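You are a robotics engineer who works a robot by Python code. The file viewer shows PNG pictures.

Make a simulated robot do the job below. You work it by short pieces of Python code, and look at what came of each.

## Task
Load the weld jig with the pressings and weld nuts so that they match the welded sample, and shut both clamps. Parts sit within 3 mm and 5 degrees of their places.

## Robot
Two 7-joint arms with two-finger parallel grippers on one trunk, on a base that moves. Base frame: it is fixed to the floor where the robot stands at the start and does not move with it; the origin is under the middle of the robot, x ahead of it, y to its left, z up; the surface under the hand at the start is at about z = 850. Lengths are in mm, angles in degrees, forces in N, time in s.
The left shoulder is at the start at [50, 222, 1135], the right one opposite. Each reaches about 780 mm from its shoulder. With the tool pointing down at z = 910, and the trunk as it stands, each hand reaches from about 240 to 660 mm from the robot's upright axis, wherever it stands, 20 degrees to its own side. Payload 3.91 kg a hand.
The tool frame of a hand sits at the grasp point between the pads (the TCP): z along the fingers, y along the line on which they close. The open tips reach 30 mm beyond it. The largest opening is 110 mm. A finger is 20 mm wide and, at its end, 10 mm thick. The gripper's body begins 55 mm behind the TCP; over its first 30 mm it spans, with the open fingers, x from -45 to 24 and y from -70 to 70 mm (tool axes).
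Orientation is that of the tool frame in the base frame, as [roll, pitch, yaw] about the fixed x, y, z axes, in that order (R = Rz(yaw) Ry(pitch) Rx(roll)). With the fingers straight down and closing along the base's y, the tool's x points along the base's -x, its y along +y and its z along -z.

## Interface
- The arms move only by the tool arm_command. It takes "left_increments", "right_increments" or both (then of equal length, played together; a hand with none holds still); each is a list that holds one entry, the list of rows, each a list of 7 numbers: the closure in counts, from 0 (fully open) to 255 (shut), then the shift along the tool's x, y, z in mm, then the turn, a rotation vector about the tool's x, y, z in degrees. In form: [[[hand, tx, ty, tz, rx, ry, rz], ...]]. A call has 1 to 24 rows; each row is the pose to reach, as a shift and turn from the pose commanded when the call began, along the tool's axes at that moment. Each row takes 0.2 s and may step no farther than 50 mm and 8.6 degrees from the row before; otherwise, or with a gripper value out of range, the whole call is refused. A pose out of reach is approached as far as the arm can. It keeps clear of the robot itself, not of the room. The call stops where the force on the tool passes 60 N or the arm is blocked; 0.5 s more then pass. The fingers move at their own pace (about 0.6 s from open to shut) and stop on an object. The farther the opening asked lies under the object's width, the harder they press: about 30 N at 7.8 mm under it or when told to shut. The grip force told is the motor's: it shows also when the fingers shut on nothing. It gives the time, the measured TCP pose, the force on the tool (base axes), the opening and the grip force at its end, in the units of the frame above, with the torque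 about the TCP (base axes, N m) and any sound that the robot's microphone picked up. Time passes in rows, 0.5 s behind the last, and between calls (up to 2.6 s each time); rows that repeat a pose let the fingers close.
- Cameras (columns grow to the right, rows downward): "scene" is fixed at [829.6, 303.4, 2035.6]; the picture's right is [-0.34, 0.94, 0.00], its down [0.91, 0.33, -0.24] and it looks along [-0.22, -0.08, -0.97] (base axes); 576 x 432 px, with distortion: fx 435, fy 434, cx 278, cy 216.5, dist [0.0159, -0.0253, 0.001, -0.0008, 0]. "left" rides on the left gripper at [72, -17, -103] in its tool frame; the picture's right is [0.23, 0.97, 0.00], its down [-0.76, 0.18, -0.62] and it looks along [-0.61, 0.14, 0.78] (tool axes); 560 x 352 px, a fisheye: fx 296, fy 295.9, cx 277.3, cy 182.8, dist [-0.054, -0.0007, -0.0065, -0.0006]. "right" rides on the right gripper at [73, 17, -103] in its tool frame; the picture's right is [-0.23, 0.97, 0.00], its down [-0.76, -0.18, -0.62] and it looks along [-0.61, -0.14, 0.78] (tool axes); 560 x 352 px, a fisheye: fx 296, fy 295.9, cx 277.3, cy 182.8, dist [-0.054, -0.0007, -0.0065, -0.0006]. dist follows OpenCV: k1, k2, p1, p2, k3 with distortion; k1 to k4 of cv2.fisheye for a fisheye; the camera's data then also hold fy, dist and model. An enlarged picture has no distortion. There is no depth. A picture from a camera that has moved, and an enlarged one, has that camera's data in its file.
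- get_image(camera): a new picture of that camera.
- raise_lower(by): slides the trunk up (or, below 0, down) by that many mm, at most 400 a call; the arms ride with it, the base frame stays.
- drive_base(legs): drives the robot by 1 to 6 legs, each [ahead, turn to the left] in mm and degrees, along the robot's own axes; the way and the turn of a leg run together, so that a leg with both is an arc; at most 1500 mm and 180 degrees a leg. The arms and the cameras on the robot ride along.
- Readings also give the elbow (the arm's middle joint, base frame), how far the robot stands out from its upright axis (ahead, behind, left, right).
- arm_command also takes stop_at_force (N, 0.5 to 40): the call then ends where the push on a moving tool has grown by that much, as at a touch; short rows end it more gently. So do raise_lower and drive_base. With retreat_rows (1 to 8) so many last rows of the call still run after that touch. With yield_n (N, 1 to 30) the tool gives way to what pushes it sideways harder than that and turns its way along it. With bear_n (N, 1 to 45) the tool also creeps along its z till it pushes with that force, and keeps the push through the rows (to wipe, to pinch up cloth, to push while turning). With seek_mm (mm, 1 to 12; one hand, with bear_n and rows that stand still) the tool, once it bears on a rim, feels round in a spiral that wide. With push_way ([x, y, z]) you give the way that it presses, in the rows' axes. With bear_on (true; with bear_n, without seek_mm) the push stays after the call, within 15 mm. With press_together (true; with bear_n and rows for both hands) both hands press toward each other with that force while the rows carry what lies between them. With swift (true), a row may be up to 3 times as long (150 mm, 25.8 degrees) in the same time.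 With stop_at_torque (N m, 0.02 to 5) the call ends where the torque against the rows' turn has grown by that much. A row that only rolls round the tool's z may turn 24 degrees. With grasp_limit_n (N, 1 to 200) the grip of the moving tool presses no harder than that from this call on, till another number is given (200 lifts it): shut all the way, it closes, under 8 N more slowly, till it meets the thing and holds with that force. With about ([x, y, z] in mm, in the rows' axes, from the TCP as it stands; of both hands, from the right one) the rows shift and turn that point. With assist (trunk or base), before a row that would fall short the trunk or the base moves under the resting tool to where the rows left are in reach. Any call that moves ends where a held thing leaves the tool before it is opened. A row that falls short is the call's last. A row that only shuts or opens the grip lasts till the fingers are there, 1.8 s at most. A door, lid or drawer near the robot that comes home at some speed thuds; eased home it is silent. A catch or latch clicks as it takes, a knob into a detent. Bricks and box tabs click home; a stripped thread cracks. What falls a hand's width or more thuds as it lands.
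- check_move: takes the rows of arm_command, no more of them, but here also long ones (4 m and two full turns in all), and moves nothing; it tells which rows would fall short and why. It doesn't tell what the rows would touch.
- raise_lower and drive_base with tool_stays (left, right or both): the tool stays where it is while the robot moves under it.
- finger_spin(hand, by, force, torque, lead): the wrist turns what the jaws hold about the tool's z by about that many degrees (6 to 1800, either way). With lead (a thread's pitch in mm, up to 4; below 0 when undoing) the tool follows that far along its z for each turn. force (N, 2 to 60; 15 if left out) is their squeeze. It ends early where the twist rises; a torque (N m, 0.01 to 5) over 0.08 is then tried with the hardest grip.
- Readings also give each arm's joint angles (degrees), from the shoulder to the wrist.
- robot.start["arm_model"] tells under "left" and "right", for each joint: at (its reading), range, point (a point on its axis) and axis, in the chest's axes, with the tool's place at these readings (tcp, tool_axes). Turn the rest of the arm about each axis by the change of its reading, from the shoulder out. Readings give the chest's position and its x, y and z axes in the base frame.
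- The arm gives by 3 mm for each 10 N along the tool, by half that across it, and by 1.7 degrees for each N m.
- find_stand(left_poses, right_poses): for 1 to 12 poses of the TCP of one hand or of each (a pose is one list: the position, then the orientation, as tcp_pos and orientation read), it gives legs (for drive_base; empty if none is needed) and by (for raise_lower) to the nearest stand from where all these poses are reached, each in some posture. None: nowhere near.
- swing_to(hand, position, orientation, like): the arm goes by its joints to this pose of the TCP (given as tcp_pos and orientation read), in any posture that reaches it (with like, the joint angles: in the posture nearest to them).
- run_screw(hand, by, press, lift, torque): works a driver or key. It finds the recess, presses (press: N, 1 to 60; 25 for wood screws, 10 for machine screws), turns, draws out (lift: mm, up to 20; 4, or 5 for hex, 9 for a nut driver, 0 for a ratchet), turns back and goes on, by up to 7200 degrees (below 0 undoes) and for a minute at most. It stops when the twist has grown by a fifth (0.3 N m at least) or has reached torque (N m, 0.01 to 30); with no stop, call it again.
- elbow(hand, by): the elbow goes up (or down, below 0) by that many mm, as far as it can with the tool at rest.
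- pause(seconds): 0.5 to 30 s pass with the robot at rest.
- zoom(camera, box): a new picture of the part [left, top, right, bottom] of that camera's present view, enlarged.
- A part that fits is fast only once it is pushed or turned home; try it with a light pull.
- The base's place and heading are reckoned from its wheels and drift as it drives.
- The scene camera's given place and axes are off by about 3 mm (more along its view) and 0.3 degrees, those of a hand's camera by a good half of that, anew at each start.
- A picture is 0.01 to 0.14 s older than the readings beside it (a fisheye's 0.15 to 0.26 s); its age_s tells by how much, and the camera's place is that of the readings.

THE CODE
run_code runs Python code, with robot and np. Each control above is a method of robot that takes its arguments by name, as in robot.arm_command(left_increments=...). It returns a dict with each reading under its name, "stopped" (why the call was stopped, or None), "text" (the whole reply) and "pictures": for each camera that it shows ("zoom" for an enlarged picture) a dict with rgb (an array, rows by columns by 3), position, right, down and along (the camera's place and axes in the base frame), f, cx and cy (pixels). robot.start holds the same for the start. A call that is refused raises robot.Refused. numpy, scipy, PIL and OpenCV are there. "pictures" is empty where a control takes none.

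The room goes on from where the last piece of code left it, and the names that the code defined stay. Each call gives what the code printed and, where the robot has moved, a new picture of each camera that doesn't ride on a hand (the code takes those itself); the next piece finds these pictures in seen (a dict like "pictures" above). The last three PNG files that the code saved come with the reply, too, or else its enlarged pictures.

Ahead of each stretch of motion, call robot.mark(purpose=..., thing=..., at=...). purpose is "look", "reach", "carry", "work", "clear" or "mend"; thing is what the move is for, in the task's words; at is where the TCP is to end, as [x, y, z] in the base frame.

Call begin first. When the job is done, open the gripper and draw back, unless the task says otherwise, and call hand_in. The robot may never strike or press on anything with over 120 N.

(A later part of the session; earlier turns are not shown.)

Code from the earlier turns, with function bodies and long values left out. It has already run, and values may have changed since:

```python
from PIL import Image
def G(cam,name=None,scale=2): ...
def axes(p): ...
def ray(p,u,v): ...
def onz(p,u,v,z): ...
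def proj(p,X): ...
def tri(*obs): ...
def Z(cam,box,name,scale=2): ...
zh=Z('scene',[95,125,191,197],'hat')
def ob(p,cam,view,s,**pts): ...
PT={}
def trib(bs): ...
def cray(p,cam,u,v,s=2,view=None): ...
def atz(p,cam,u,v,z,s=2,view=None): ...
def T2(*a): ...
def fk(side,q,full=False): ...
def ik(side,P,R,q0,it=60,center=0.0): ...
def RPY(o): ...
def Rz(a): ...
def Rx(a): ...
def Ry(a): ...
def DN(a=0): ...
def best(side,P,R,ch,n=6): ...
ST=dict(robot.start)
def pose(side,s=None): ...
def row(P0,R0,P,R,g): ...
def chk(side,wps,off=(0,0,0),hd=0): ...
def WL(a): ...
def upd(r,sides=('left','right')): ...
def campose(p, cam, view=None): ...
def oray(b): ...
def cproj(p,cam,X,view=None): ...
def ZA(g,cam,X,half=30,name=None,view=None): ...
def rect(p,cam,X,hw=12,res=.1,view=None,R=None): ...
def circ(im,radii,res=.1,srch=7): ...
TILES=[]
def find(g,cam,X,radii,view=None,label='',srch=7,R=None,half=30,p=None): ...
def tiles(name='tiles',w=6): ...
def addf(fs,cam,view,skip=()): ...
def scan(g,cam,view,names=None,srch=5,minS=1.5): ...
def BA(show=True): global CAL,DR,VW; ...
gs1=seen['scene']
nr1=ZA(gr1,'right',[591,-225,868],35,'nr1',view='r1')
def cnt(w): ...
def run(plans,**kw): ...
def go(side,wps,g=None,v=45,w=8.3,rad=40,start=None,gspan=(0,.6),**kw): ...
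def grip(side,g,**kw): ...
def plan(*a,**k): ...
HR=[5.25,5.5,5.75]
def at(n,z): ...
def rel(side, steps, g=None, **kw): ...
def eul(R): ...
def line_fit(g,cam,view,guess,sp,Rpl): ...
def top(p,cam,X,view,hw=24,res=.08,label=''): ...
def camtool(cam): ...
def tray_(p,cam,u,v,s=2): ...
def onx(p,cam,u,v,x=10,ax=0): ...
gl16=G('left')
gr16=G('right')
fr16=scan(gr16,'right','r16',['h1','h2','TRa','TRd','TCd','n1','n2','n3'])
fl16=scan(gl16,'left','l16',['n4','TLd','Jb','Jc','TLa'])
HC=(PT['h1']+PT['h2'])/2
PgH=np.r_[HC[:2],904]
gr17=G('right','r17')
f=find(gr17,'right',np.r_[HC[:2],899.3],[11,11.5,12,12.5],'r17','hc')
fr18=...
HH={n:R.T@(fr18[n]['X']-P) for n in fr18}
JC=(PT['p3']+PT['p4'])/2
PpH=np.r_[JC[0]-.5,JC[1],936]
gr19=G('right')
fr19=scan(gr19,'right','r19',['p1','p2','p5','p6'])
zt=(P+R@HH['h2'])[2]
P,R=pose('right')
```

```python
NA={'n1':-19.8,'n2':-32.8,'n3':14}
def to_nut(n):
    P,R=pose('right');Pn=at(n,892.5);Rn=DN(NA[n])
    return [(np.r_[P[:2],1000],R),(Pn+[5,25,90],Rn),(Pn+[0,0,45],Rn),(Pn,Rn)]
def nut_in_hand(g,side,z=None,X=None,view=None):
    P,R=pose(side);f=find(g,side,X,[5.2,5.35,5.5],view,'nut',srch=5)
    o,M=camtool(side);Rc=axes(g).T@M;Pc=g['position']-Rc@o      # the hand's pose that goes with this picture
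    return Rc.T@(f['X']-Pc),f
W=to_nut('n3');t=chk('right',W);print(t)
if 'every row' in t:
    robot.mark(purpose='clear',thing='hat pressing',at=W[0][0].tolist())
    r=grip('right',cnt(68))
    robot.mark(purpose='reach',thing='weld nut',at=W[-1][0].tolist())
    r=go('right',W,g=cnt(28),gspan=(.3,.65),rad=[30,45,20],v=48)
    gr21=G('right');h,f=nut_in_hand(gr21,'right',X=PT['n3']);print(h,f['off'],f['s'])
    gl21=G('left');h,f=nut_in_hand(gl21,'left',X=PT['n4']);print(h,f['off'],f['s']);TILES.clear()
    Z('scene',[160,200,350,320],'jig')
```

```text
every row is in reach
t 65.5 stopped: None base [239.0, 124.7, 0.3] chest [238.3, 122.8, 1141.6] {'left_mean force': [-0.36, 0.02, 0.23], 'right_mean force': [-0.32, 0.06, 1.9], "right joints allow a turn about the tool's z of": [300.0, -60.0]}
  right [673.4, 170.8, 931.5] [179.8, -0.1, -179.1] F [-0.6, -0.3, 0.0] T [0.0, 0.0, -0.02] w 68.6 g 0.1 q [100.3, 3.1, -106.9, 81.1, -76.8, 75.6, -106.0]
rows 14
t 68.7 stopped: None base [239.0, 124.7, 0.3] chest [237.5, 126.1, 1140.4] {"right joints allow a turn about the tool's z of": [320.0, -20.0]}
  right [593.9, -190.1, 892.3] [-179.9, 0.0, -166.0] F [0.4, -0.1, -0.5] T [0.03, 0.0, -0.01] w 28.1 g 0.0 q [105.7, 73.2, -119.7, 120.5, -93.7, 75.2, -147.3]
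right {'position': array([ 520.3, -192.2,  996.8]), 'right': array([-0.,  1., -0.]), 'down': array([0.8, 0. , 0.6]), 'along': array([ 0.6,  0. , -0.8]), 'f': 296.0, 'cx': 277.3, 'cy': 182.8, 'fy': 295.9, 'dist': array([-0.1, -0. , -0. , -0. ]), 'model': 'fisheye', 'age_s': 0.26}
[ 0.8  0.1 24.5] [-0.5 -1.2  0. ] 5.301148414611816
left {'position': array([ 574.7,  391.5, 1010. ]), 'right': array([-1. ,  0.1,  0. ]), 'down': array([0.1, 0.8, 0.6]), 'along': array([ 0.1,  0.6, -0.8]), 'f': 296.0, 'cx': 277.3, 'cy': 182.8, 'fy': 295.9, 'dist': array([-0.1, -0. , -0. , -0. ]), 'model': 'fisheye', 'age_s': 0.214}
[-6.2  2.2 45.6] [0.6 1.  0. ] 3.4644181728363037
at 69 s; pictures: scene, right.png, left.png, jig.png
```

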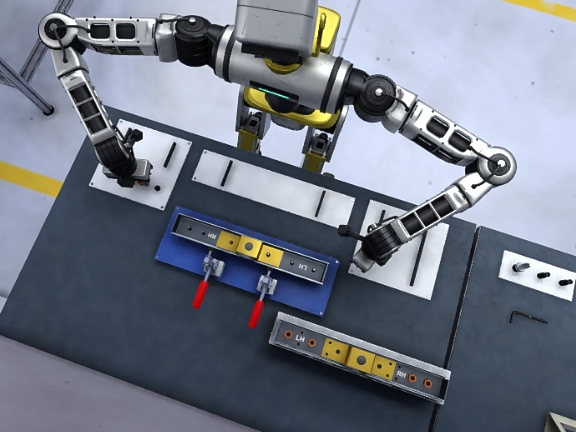

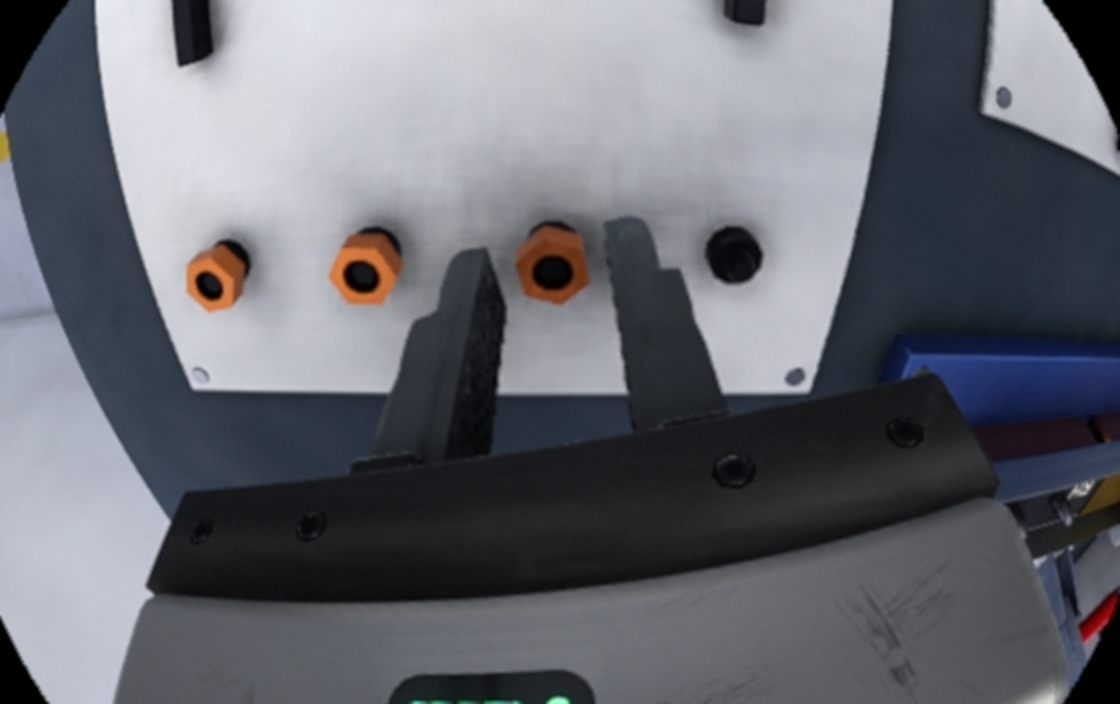

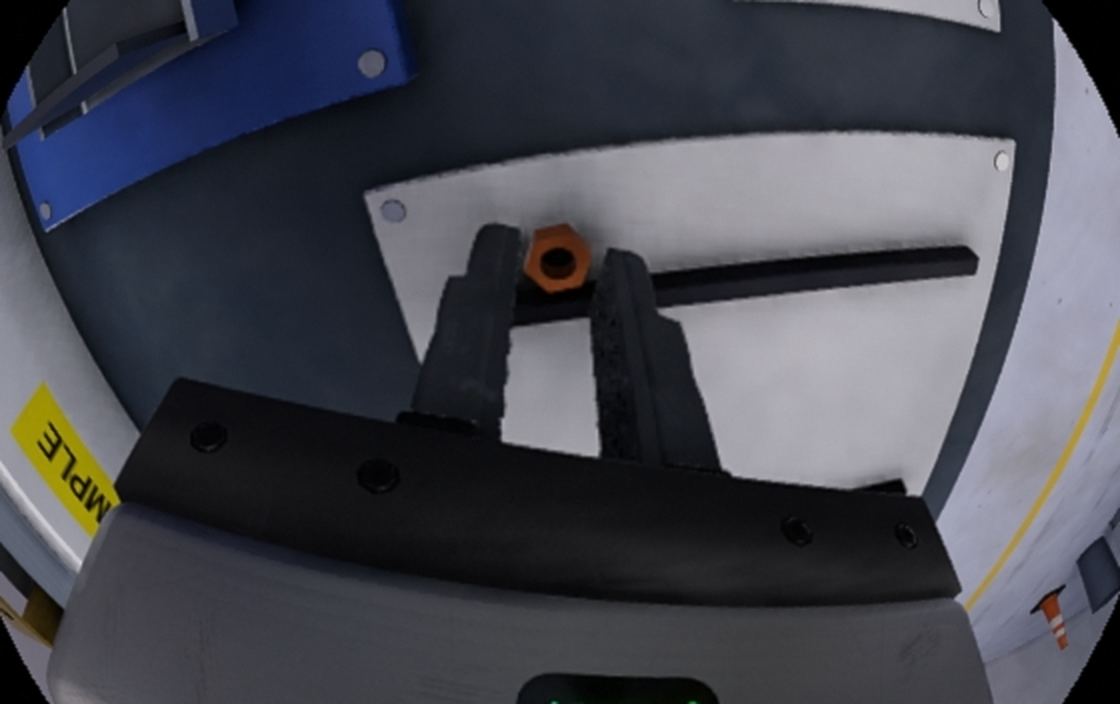

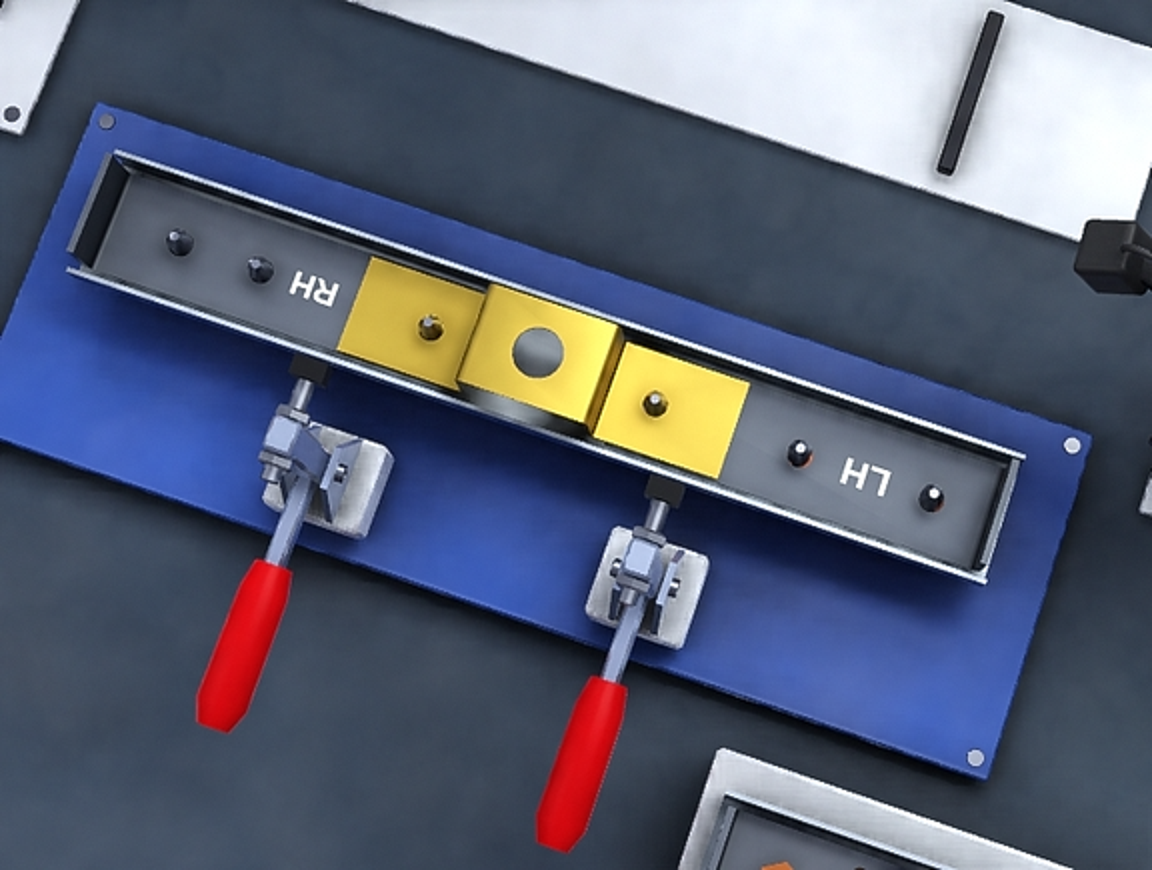

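```python
def to_pin(side,p,h,hov=24):
    P,R=pose(side);Rn=DN(1);Pp=at(p,901.6)-Rn@h
    return [(np.r_[P[:2],995],R),(np.r_[Pp[0]-8,Pp[1]+np.sign(P[1]-Pp[1])*15,1000],Rn),(Pp+[0,0,hov],Rn)],Pp
r=grip('right',255)
g=G('right','a');h,f=nut_in_hand(g,'right',X=PT['n3']);print(h,f['off'],f['s'],f['r'])
W,Pp=to_pin('right','p5',h);t=chk('right',W+[(Pp,DN(1))]);print(t)
def over_pin(side,p,h,view,refs):
    g=G(side);P,R=pose(side)
    fs=scan(g,side,view,refs)
    o,M=camtool(side);Rc=axes(g).T@M;Pc=g['position']-Rc@o
    f=find(g,side,Pc+Rc@h,[5.2,5.35,5.5],view,'nut',srch=4);print('nut',f['off'],f['s'],f['r'],'nut-pin',f['X']-PT[p])
    Image.fromarray(np.hstack([top(f['p'],side,f['X'],view,hw=16,res=32/559),f['p']['rgb']])).resize((1120,560)).save('nut.png');tiles()
    return f,fs
if 'every row' in t and 14<ST['right_gripper_width']<19:
    robot.mark(purpose='carry',thing='weld nut',at=Pp.tolist())
    r=go('right',W,rad=[60,30],v=48)
    f,fs=over_pin('right','p5',h,'r22',['p4','p5','p6'])
```

```text
t 69.2 stopped: None base [239.0, 124.7, 0.3] chest [237.6, 126.2, 1140.4] {'left_mean force': [-0.1, 0.2, -0.15], 'right_mean force': [-0.14, -0.14, 0.21], "right joints allow a turn about the tool's z of": [320.0, -20.0]}
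  right [594.3, -190.0, 894.9] [-179.9, 0.0, -166.0] F [-0.2, -0.3, 0.3] T [0.01, 0.02, 0.01] w 16.2 g 30.3 q [105.8, 73.3, -119.6, 120.6, -93.6, 75.4, -147.4]
right {'position': array([ 519.4, -191.6,  997.3]), 'right': array([-0.,  1., -0.]), 'down': array([0.8, 0. , 0.6]), 'along': array([ 0.6,  0. , -0.8]), 'f': 296.0, 'cx': 277.3, 'cy': 182.8, 'fy': 295.9, 'dist': array([-0.1, -0. , -0. , -0. ]), 'model': 'fisheye', 'age_s': 0.242}
[ 0.1 -0.3 24.9] [-0.8 -0.9  0. ] 4.5790839195251465 5.2
every row is in reach
rows 16
t 72.8 stopped: None base [239.0, 124.7, 0.3] chest [237.2, 124.2, 1142.4] {"right joints allow a turn about the tool's z of": [280.0, -60.0]}
  right [670.8, 290.1, 949.5] [179.9, 0.2, -178.7] F [0.7, -0.6, -1.4] T [-0.01, 0.01, 0.01] w 16.2 g 29.9 q [98.9, -21.0, -105.2, 51.8, -72.0, 80.9, -111.0]
right {'position': array([ 597.2,  303.8, 1053.2]), 'right': array([0.2, 1. , 0. ]), 'down': array([ 0.8, -0.2,  0.6]), 'along': array([ 0.6, -0.1, -0.8]), 'f': 296.0, 'cx': 277.3, 'cy': 182.8, 'fy': 295.9, 'dist': array([-0.1, -0. , -0. , -0. ]), 'model': 'fisheye', 'age_s': 0.229}
r22 p4 [-0.8 -1. ] 6.26 2 | r22 p6 [-0.5 -1. ] 5.25 2 | 
nut [0.1 0.3 0. ] 3.3602237701416016 5.35 nut-pin [-1.1 -1.  14.6]
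at 73 s; pictures: scene, right.png, nut.png, tiles.png
```

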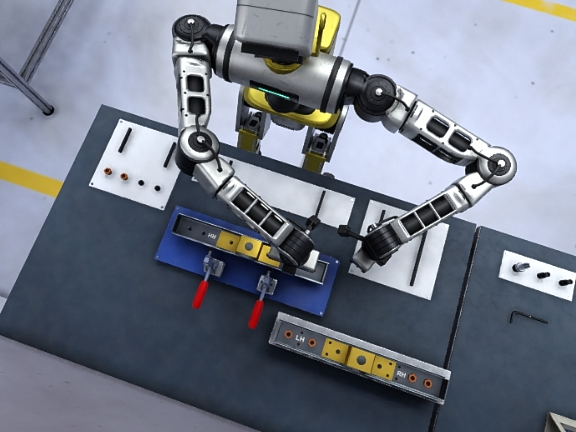

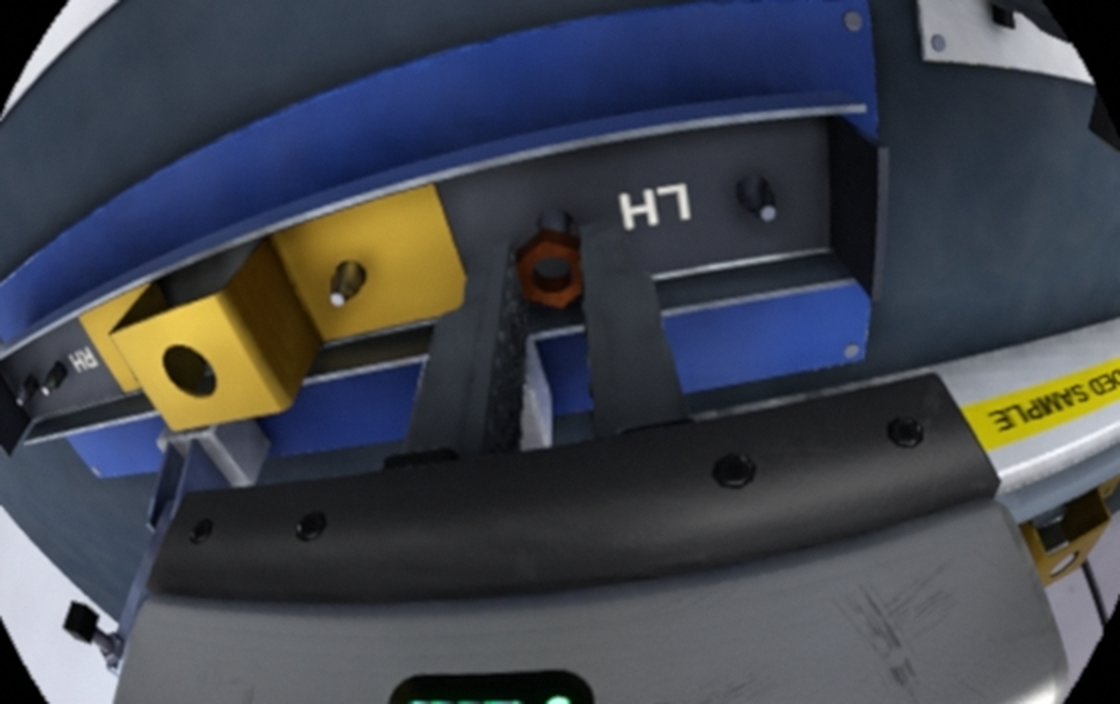

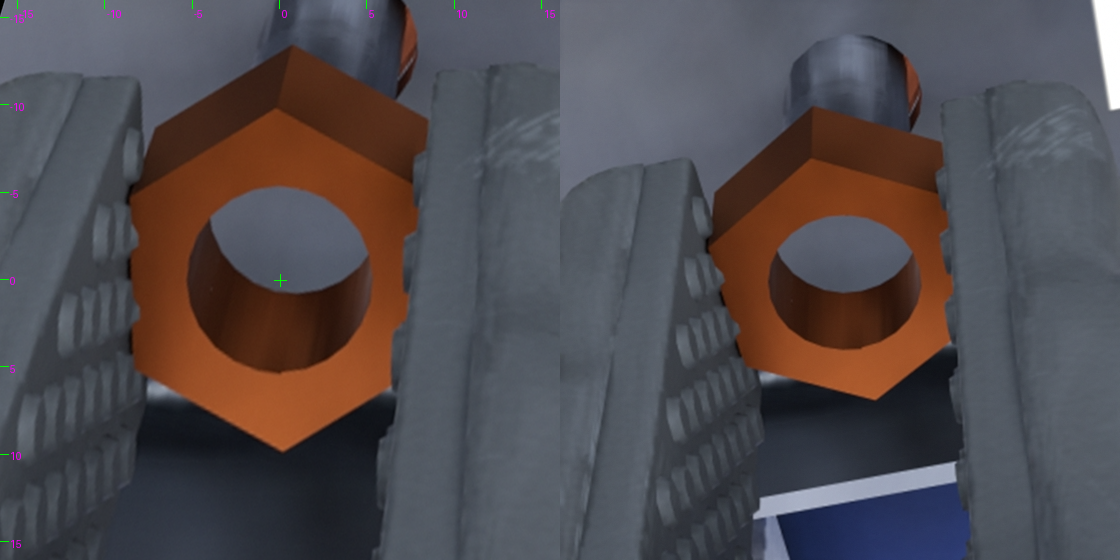

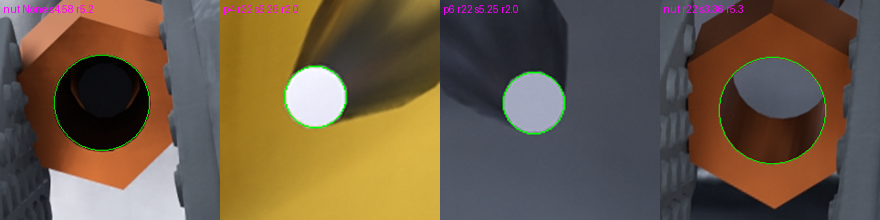

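```python
r=rel('right',[[.45,0,-z] for z in (4,9,13,17,20,22.5,24.5,26)],stop_at_force=6)
f,fs=over_pin('right','p5',h,'r23',['p4','p5','p6'])
```

```text
t 75.3 stopped: stopped in row 8 (right hand): the force on the tool changed by as much as was asked; the commanded pose now lies on the row's line, as far along as the tool got base [239.0, 124.7, 0.3] chest [237.2, 124.3, 1142.4] {"right joints allow a turn about the tool's z of": [280.0, -60.0], 'stopped in row 8 (right hand)': "the force on the tool changed by as much as was asked; the commanded pose now lies on the row's line, as far along as the tool got"}
  right [670.8, 289.8, 927.2] [-180.0, 0.2, -178.7] F [0.0, 0.0, 0.0] T [0.0, 0.0, -0.02] w 16.2 g 29.8 q [96.4, -21.3, -106.7, 51.5, -73.4, 78.9, -110.9]
right {'position': array([ 597.4,  303.5, 1029.8]), 'right': array([0.2, 1. , 0. ]), 'down': array([ 0.8, -0.2,  0.6]), 'along': array([ 0.6, -0.1, -0.8]), 'f': 296.0, 'cx': 277.3, 'cy': 182.8, 'fy': 295.9, 'dist': array([-0.1, -0. , -0. , -0. ]), 'model': 'fisheye', 'age_s': 0.237}
r23 p4 [-0.5 -1.2] 5.81 2 | r23 p5 [-0.3 -1.5] 4.19 2 | r23 p6 [-0.2 -1.8] 5.01 2 | 
nut [0.2 0.2 0. ] 2.7840383052825928 5.35 nut-pin [-0.7 -1.3 -8.7]
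at 75 s; pictures: scene, right.png, nut.png, tiles.png
```

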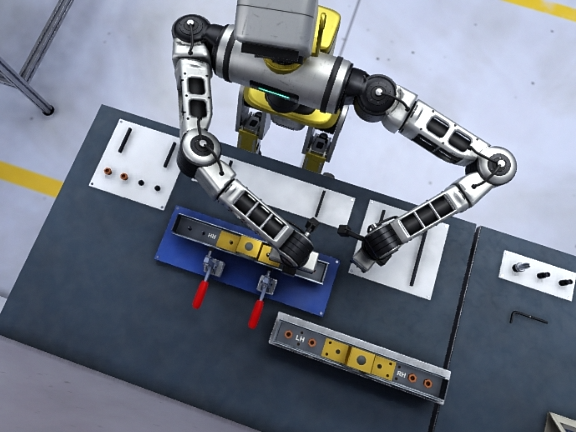

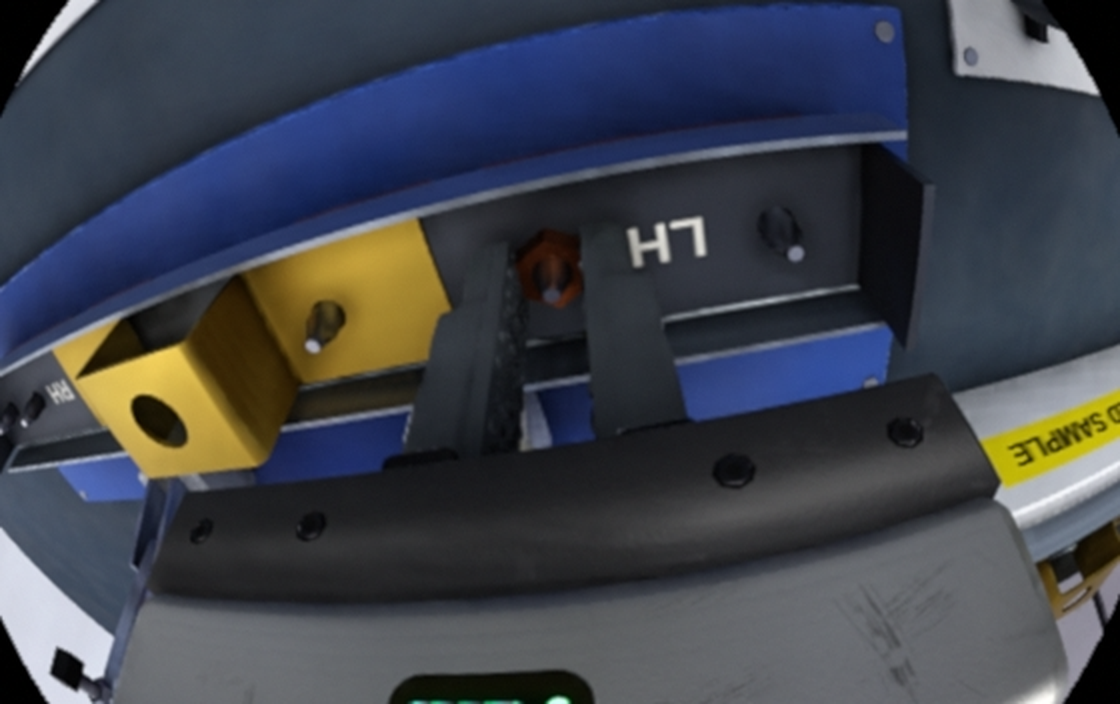

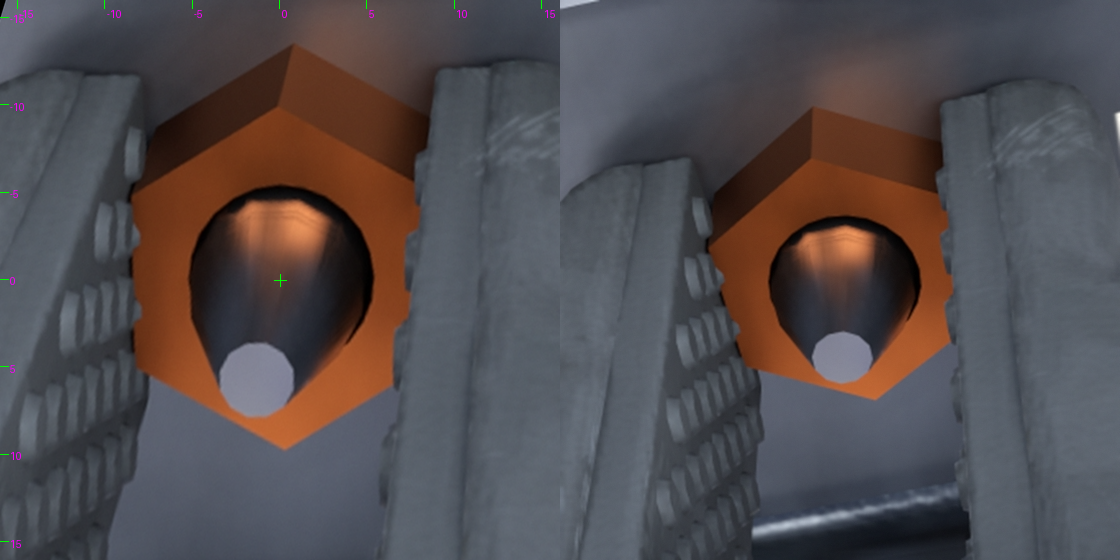

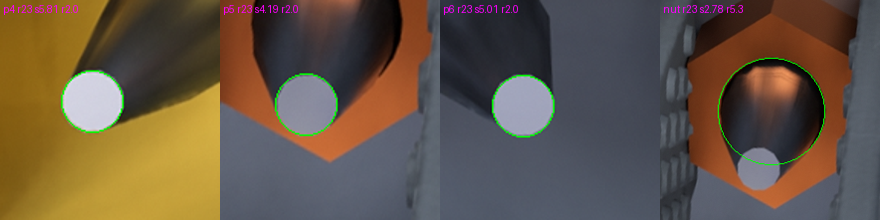

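```python
W=to_nut('n2');t=chk('right',W);print(t)
if 'every row' in t:
    robot.mark(purpose='clear',thing='weld nut',at=W[0][0].tolist())
    r=grip('right',cnt(27))
    robot.mark(purpose='reach',thing='weld nut',at=W[-1][0].tolist())
    r=go('right',W,rad=[25,45,20],v=48)
    g=G('right');h,f=nut_in_hand(g,'right',X=PT['n2']);print(h,f['off'],f['s'])
    if f['s']>2.5 and abs(h[0])<3 and abs(h[1])<2.2:
        r=grip('right',255)
        g=G('right','a');h,f=nut_in_hand(g,'right',X=PT['n2']);print(h,f['off'],f['s'],f['r'])
        W,Pp=to_pin('right','p2',h)
        if 14<ST['right_gripper_width']<19:
            robot.mark(purpose='carry',thing='weld nut',at=Pp.tolist())
            r=go('right',W,rad=[60,30],v=48)
            f,fs=over_pin('right','p2',h,'r24',['p1','p3'])
```

```text
every row is in reach
t 75.8 stopped: None base [239.0, 124.7, 0.3] chest [237.2, 124.3, 1142.4] {'left_mean force': [-0.26, -0.31, 0.19], 'right_mean force': [0.28, 0.14, 0.19], "right joints allow a turn about the tool's z of": [280.0, -60.0]}
  right [670.8, 289.8, 927.2] [-180.0, 0.2, -178.7] F [-0.4, 0.3, 0.0] T [-0.01, -0.01, 0.01] w 27.1 g 0.1 q [96.4, -21.3, -106.7, 51.5, -73.4, 78.9, -110.9]
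rows 18
t 79.6 stopped: None base [239.0, 124.7, 0.3] chest [237.2, 124.2, 1142.2] {"right joints allow a turn about the tool's z of": [280.0, -60.0]}
  right [593.4, -240.4, 891.8] [179.9, -0.3, 147.1] F [-0.9, -0.3, 0.3] T [0.02, 0.0, 0.01] w 27.1 g 0.0 q [107.5, 80.3, -121.3, 116.2, -93.3, 76.1, -111.6]
right {'position': array([ 541.3, -189.6,  994.9]), 'right': array([0.7, 0.7, 0. ]), 'down': array([ 0.5, -0.6,  0.6]), 'along': array([ 0.4, -0.4, -0.8]), 'f': 296.0, 'cx': 277.3, 'cy': 182.8, 'fy': 295.9, 'dist': array([-0.1, -0. , -0. , -0. ]), 'model': 'fisheye', 'age_s': 0.238}
[ 1.   1.7 22.4] [-2.6 -0.1  0. ] 6.163427352905273
t 80.2 stopped: None base [239.0, 124.7, 0.3] chest [237.2, 124.4, 1142.2] {'left_mean force': [0.16, -0.11, -0.02], 'right_mean force': [0.3, 0.24, 0.35], "right joints allow a turn about the tool's z of": [280.0, -60.0]}
  right [593.6, -240.1, 892.2] [179.9, -0.3, 147.1] F [0.5, 0.9, 0.9] T [0.03, -0.03, -0.04] w 15.7 g 29.3 q [107.5, 80.3, -121.2, 116.2, -93.3, 76.1, -111.6]
right {'position': array([ 541.4, -189.4,  995.2]), 'right': array([0.7, 0.7, 0. ]), 'down': array([ 0.5, -0.6,  0.6]), 'along': array([ 0.4, -0.4, -0.8]), 'f': 296.0, 'cx': 277.3, 'cy': 182.8, 'fy': 295.9, 'dist': array([-0.1, -0. , -0. , -0. ]), 'model': 'fisheye', 'age_s': 0.236}
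[-1.4 -0.1 22.7] [-1.3 -2.6  0. ] 6.027002334594727 5.2
rows 13
t 83.1 stopped: None base [239.0, 124.7, 0.3] chest [236.7, 125.3, 1142.0] {"right joints allow a turn about the tool's z of": [300.0, -60.0]}
  right [674.2, 37.2, 946.2] [-179.5, 0.0, -179.1] F [0.3, 0.4, -0.4] T [0.01, 0.01, 0.01] w 15.7 g 29.5 q [103.4, 26.9, -108.1, 99.0, -79.9, 77.0, -111.7]
right {'position': array([ 601.9,   54.2, 1051.4]), 'right': array([ 0.2,  1. , -0. ]), 'down': array([ 0.8, -0.2,  0.6]), 'along': array([ 0.6, -0.1, -0.8]), 'f': 296.0, 'cx': 277.3, 'cy': 182.8, 'fy': 295.9, 'dist': array([-0.1, -0. , -0. , -0. ]), 'model': 'fisheye', 'age_s': 0.259}
r24 p1 [ 0.2 -1. ] 6.31 2 | r24 p3 [ 0.3 -1.5] 4.55 2 | 
nut [-0.1  0.1  0. ] 3.473289966583252 5.35 nut-pin [-0.1 -2.1 14.8]
at 83 s; pictures: scene, right.png, nut.png, tiles.png
```

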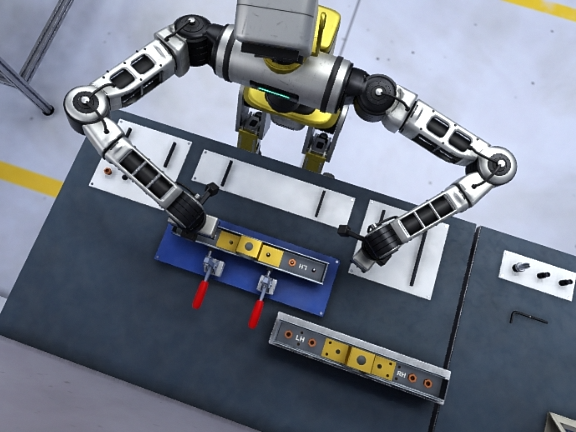

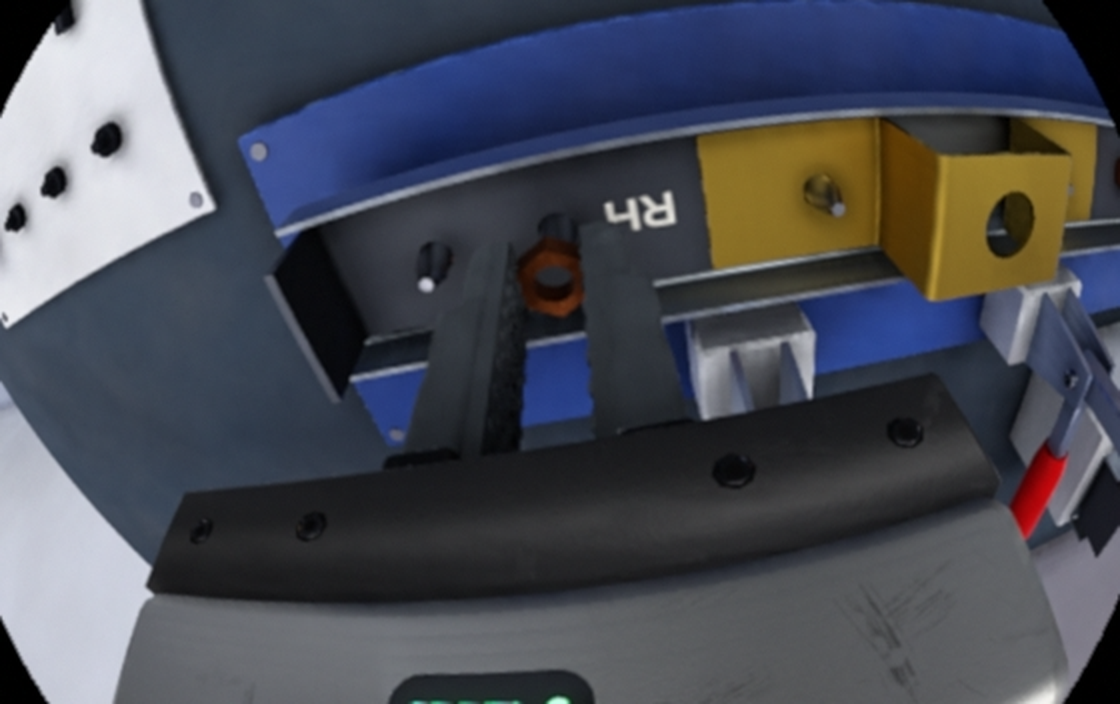

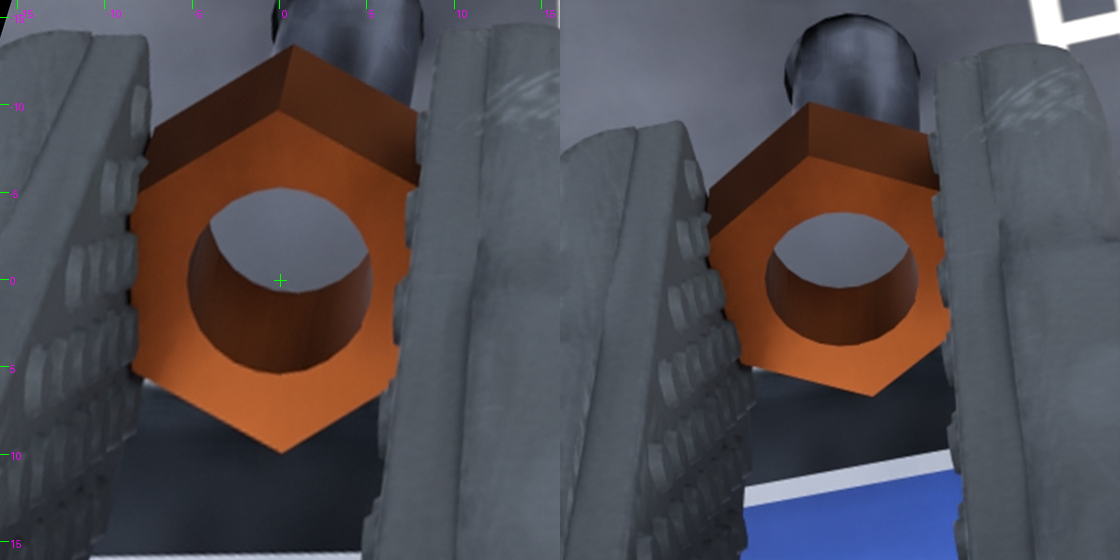

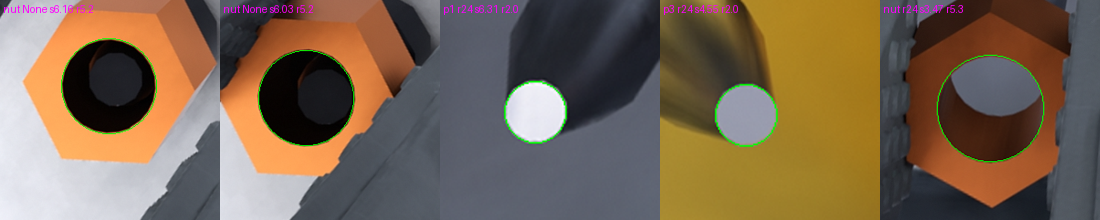

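```python
r=rel('right',[[.4,.95,-z] for z in (4,9,13,17,20,22.5,24.5,26)],stop_at_force=6)
f,fs=over_pin('right','p2',h,'r25',['p1','p2','p3'])
```

```text
t 85.4 stopped: stopped in row 8 (right hand): the force on the tool changed by as much as was asked; the commanded pose now lies on the row's line, as far along as the tool got base [239.0, 124.7, 0.3] chest [236.7, 125.4, 1142.0] {"right joints allow a turn about the tool's z of": [300.0, -60.0], 'stopped in row 8 (right hand)': "the force on the tool changed by as much as was asked; the commanded pose now lies on the row's line, as far along as the tool got"}
  right [674.8, 39.4, 924.7] [-179.7, 0.0, -179.2] F [-0.2, 0.2, 0.4] T [-0.02, -0.03, -0.01] w 15.7 g 30.0 q [101.0, 26.4, -109.1, 98.7, -82.3, 74.9, -111.2]
right {'position': array([ 601.4,   55.7, 1028.9]), 'right': array([ 0.2,  1. , -0. ]), 'down': array([ 0.8, -0.2,  0.6]), 'along': array([ 0.6, -0.1, -0.8]), 'f': 296.0, 'cx': 277.3, 'cy': 182.8, 'fy': 295.9, 'dist': array([-0.1, -0. , -0. , -0. ]), 'model': 'fisheye', 'age_s': 0.245}
r25 p1 [-0.  -0.8] 6.14 2 | r25 p2 [-0.  -0.7] 4.51 2 | r25 p3 [ 0.  -0.2] 4.36 2 | 
nut [-0.1  0.1  0. ] 2.737362861633301 5.35 nut-pin [-0.4 -0.2 -7.6]
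at 85 s; pictures: scene, right.png, nut.png, tiles.png
```

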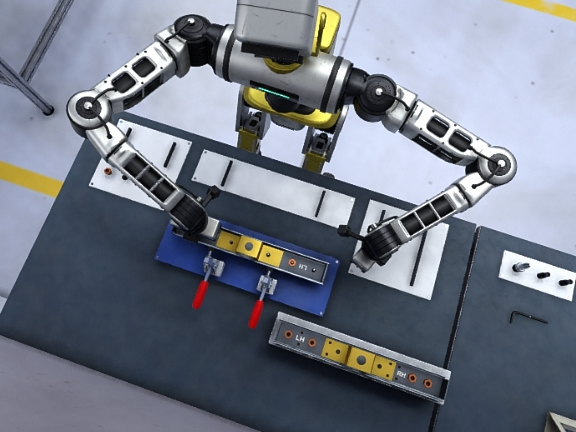

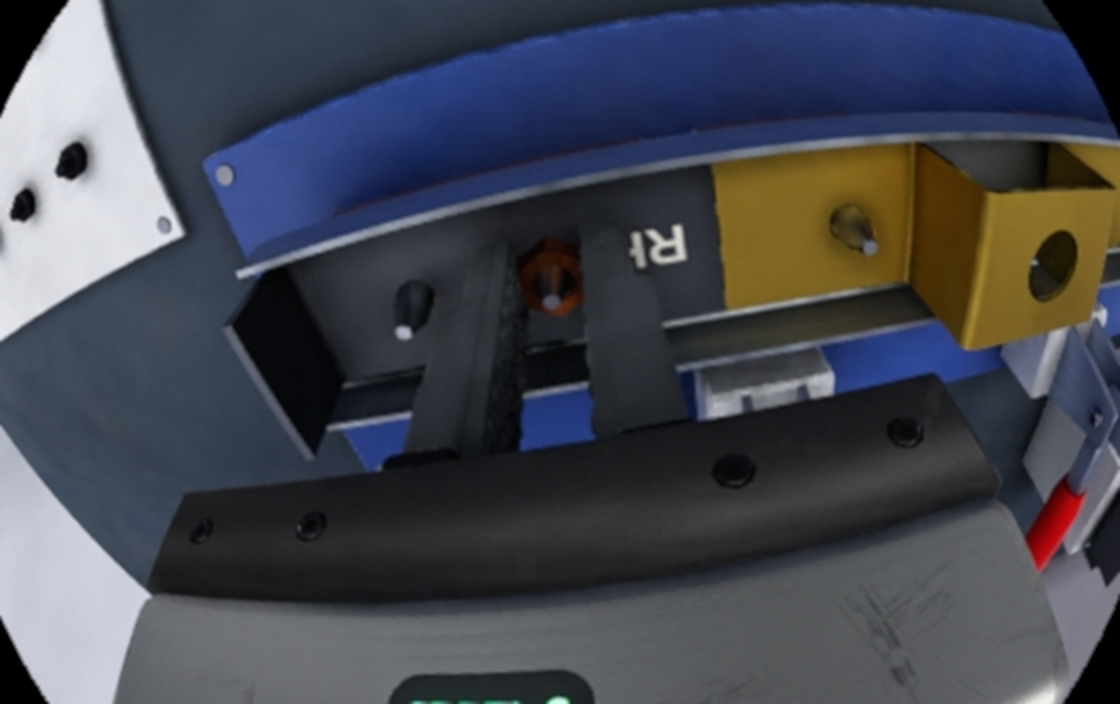

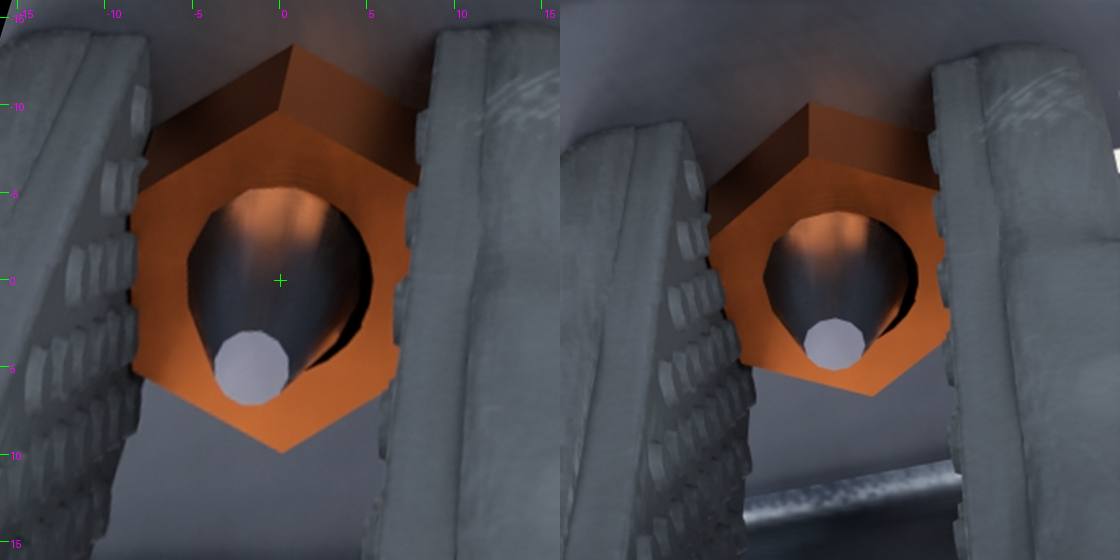

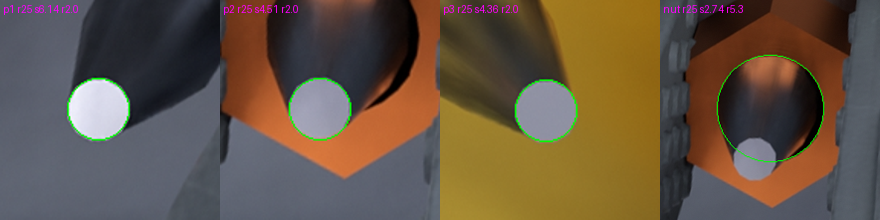

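```python
def to_nut(n):
    P,R=pose('right');Pn=at(n,893.5);Rn=DN(NA[n])
    return [(np.r_[P[:2],985],R),(Pn+[5,25,75],Rn),(Pn+[0,0,40],Rn),(Pn,Rn)]
W=to_nut('n1');t=chk('right',W);print(t)
if 'every row' in t:
    robot.mark(purpose='clear',thing='weld nut',at=W[0][0].tolist())
    r=grip('right',cnt(27))
    robot.mark(purpose='reach',thing='weld nut',at=W[-1][0].tolist())
    r=go('right',W,rad=[22,45,20],v=48)
    g=G('right');h,f=nut_in_hand(g,'right',X=PT['n1']);print(h,f['off'],f['s'])
    if f['s']>2.5 and abs(h[0])<3.5 and abs(h[1])<2.2:
        r=grip('right',255)
        g=G('right','a');h,f=nut_in_hand(g,'right',X=PT['n1']);print(h,f['off'],f['s'],f['r'])
        W,Pp=to_pin('right','p1',h)
        if 14<ST['right_gripper_width']<19:
            robot.mark(purpose='carry',thing='weld nut',at=Pp.tolist())
            W[1]=(np.r_[Pp[0]-3,Pp[1]-4,1000],W[1][1])
            r=go('right',W,rad=[60,25],v=48)
            f,fs=over_pin('right','p1',h,'r26',['p2','p3','Ja'])
```

```text
every row is in reach
t 85.9 stopped: None base [239.0, 124.7, 0.3] chest [236.7, 125.4, 1142.0] {'left_mean force': [0.3, -0.18, -0.12], 'right_mean force': [0.07, 0.23, 0.23], "right joints allow a turn about the tool's z of": [300.0, -60.0]}
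  right [674.8, 39.3, 924.7] [-179.7, 0.0, -179.2] F [0.6, 0.3, 0.0] T [-0.02, 0.05, -0.02] w 27.1 g 0.0 q [101.0, 26.5, -109.1, 98.7, -82.3, 74.9, -111.2]
rows 13
t 88.7 stopped: None base [239.0, 124.7, 0.3] chest [236.7, 125.4, 1142.3] {"right joints allow a turn about the tool's z of": [300.0, -30.0]}
  right [594.9, -291.0, 893.5] [-179.9, 0.1, 160.3] F [-0.8, -0.6, -0.6] T [0.03, -0.03, -0.04] w 27.2 g 0.0 q [101.4, 85.1, -113.5, 110.2, -93.4, 78.2, -135.0]
right {'position': array([ 532.8, -250.5,  997.1]), 'right': array([0.5, 0.8, 0. ]), 'down': array([ 0.7, -0.4,  0.6]), 'along': array([ 0.5, -0.3, -0.8]), 'f': 296.0, 'cx': 277.3, 'cy': 182.8, 'fy': 295.9, 'dist': array([-0.1, -0. , -0. , -0. ]), 'model': 'fisheye', 'age_s': 0.239}
[ 1.6  0.8 25. ] [-2.1  1.   0. ] 6.4870147705078125
t 89.3 stopped: None base [239.0, 124.7, 0.3] chest [236.7, 125.4, 1142.3] {'left_mean force': [0.05, 0.16, 0.09], 'right_mean force': [-0.05, -0.25, -0.16], "right joints allow a turn about the tool's z of": [300.0, -30.0]}
  right [595.7, -289.1, 893.4] [-179.9, 0.1, 160.3] F [0.3, -0.4, -0.2] T [0.02, -0.02, 0.03] w 16.5 g 30.1 q [101.4, 85.1, -113.5, 110.4, -93.4, 78.2, -134.8]
right {'position': array([ 532.2, -250.4,  997.8]), 'right': array([ 0.5,  0.8, -0. ]), 'down': array([ 0.7, -0.4,  0.6]), 'along': array([ 0.5, -0.3, -0.8]), 'f': 296.0, 'cx': 277.3, 'cy': 182.8, 'fy': 295.9, 'dist': array([-0.1, -0. , -0. , -0. ]), 'model': 'fisheye', 'age_s': 0.237}
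[-1.1 -0.2 25.7] [-0.6 -1.   0. ] 6.142584323883057 5.35
rows 13
t 92.2 stopped: None base [239.0, 124.7, 0.3] chest [236.7, 125.4, 1142.5] {"right joints allow a turn about the tool's z of": [300.0, -50.0]}
  right [675.6, -1.0, 951.6] [179.8, 0.0, -178.8] F [-0.5, -0.5, -0.2] T [0.01, 0.01, -0.03] w 16.5 g 30.0 q [104.3, 33.9, -108.4, 101.8, -80.1, 77.6, -116.2]
right {'position': array([ 603.2,   14.2, 1056.6]), 'right': array([0.2, 1. , 0. ]), 'down': array([ 0.8, -0.2,  0.6]), 'along': array([ 0.6, -0.1, -0.8]), 'f': 296.0, 'cx': 277.3, 'cy': 182.8, 'fy': 295.9, 'dist': array([-0.1, -0. , -0. , -0. ]), 'model': 'fisheye', 'age_s': 0.227}
r26 p2 [-0.2 -0.8] 4.68 2 | r26 p3 [-0.2 -1.2] 4.73 2 | r26 Ja [ 0.  -0.2] 4.59 3.6 | 
nut [0. 0. 0.] 3.7051029205322266 5.35 nut-pin [ 0.3 -2.1 16.7]
at 92 s; pictures: scene, right.png, nut.png, tiles.png
```

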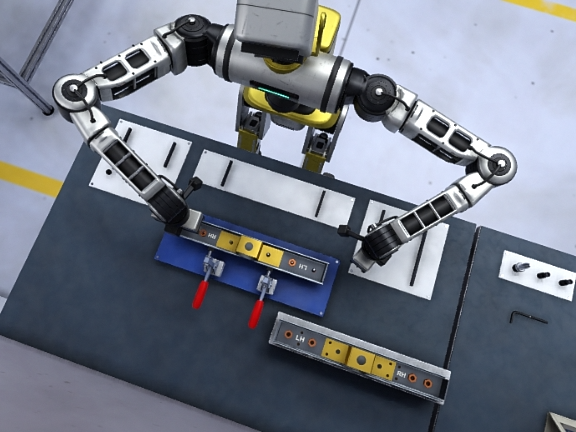

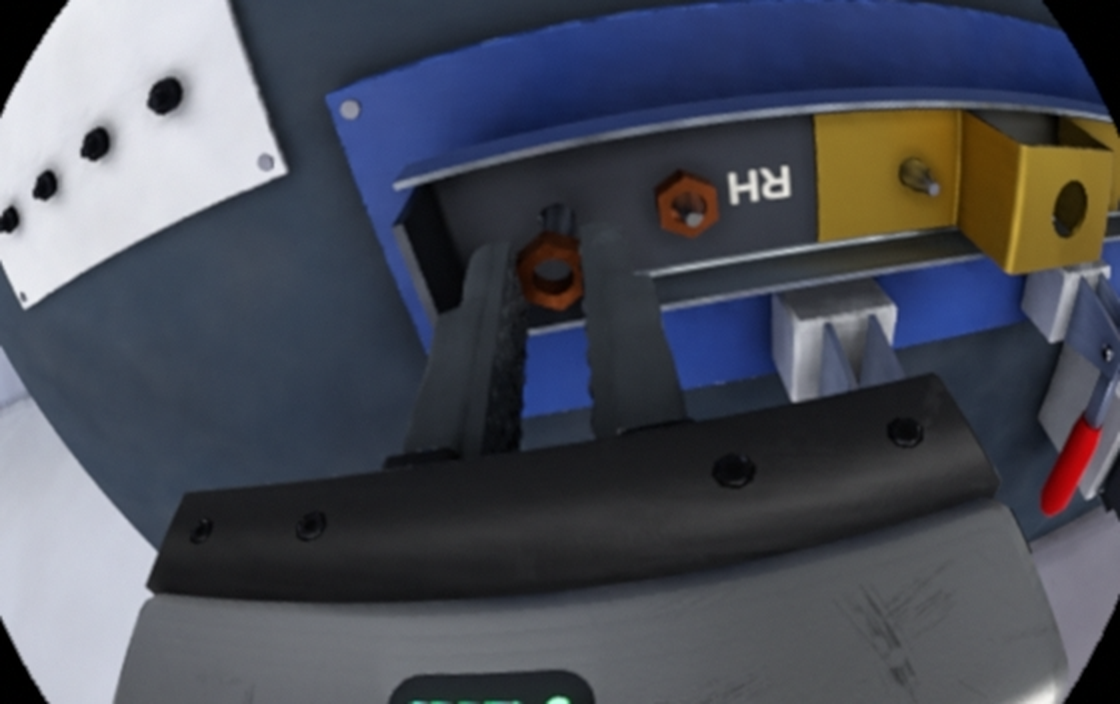

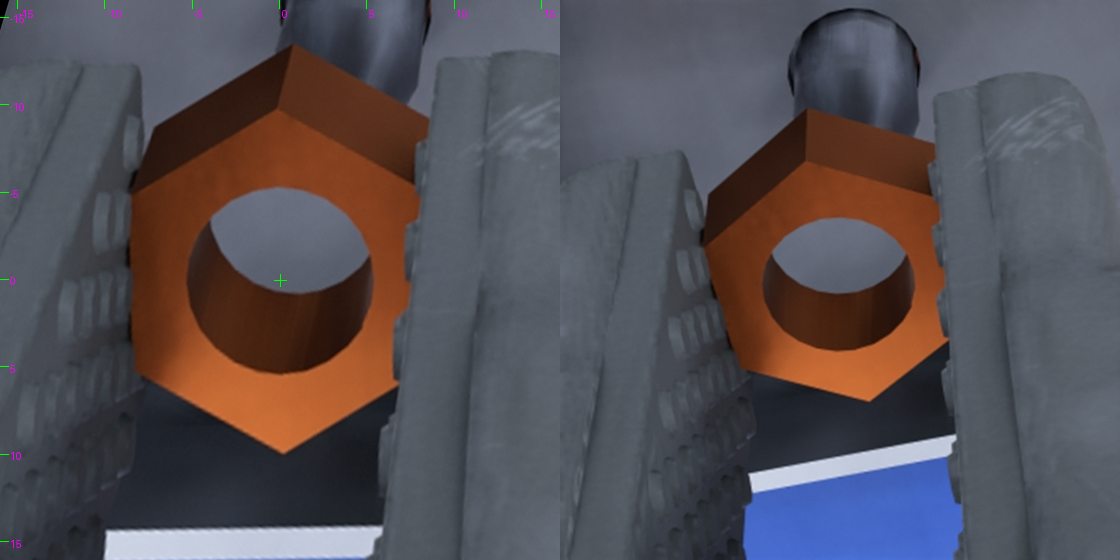

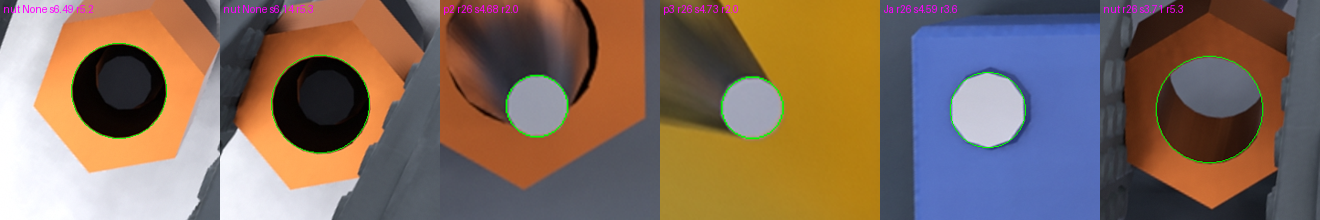

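```python
addf(fs,'right','r26');kr26=Z('right',[470,120,560,265],None)
r=rel('right',[[-.3,1.3,-z] for z in (4,9,14,18,22,24.5,26.5,28)],stop_at_force=6)
f,fs=over_pin('right','p1',h,'r27',['p1','p2','p3'])
Image.open('nut.png').save('nut2.png')
Image.fromarray(kr26['rgb']).resize((1120,1120),Image.BICUBIC).save('kr26.png')
zf=Z('left',[235,85,325,175],'zf')
```

```text
t 94.0 stopped: None base [239.0, 124.7, 0.3] chest [238.6, 124.1, 1143.5] {"right joints allow a turn about the tool's z of": [300.0, -50.0]}
  right [674.5, 1.0, 927.4] [179.9, 0.1, -178.8] F [0.2, -0.9, 4.9] T [-0.05, -0.02, -0.01] w 16.5 g 29.7 q [101.4, 33.4, -109.7, 101.6, -83.0, 75.1, -115.4]
right {'position': array([ 602.2,   16. , 1030.4]), 'right': array([0.2, 1. , 0. ]), 'down': array([ 0.8, -0.2,  0.6]), 'along': array([ 0.6, -0.1, -0.8]), 'f': 296.0, 'cx': 277.3, 'cy': 182.8, 'fy': 295.9, 'dist': array([-0.1, -0. , -0. , -0. ]), 'model': 'fisheye', 'age_s': 0.254}
r27 p1 [-0.3  0.2] 4.2 2 | r27 p2 [-0.5  0. ] 4.71 2 | r27 p3 [-0.3 -0.2] 4.36 2 | 
nut [0.1 0.1 0. ] 2.8080170154571533 5.35 nut-pin [-0.2 -0.3 -9.2]
at 94 s; pictures: scene, nut2.png, kr26.png, zf.png
```

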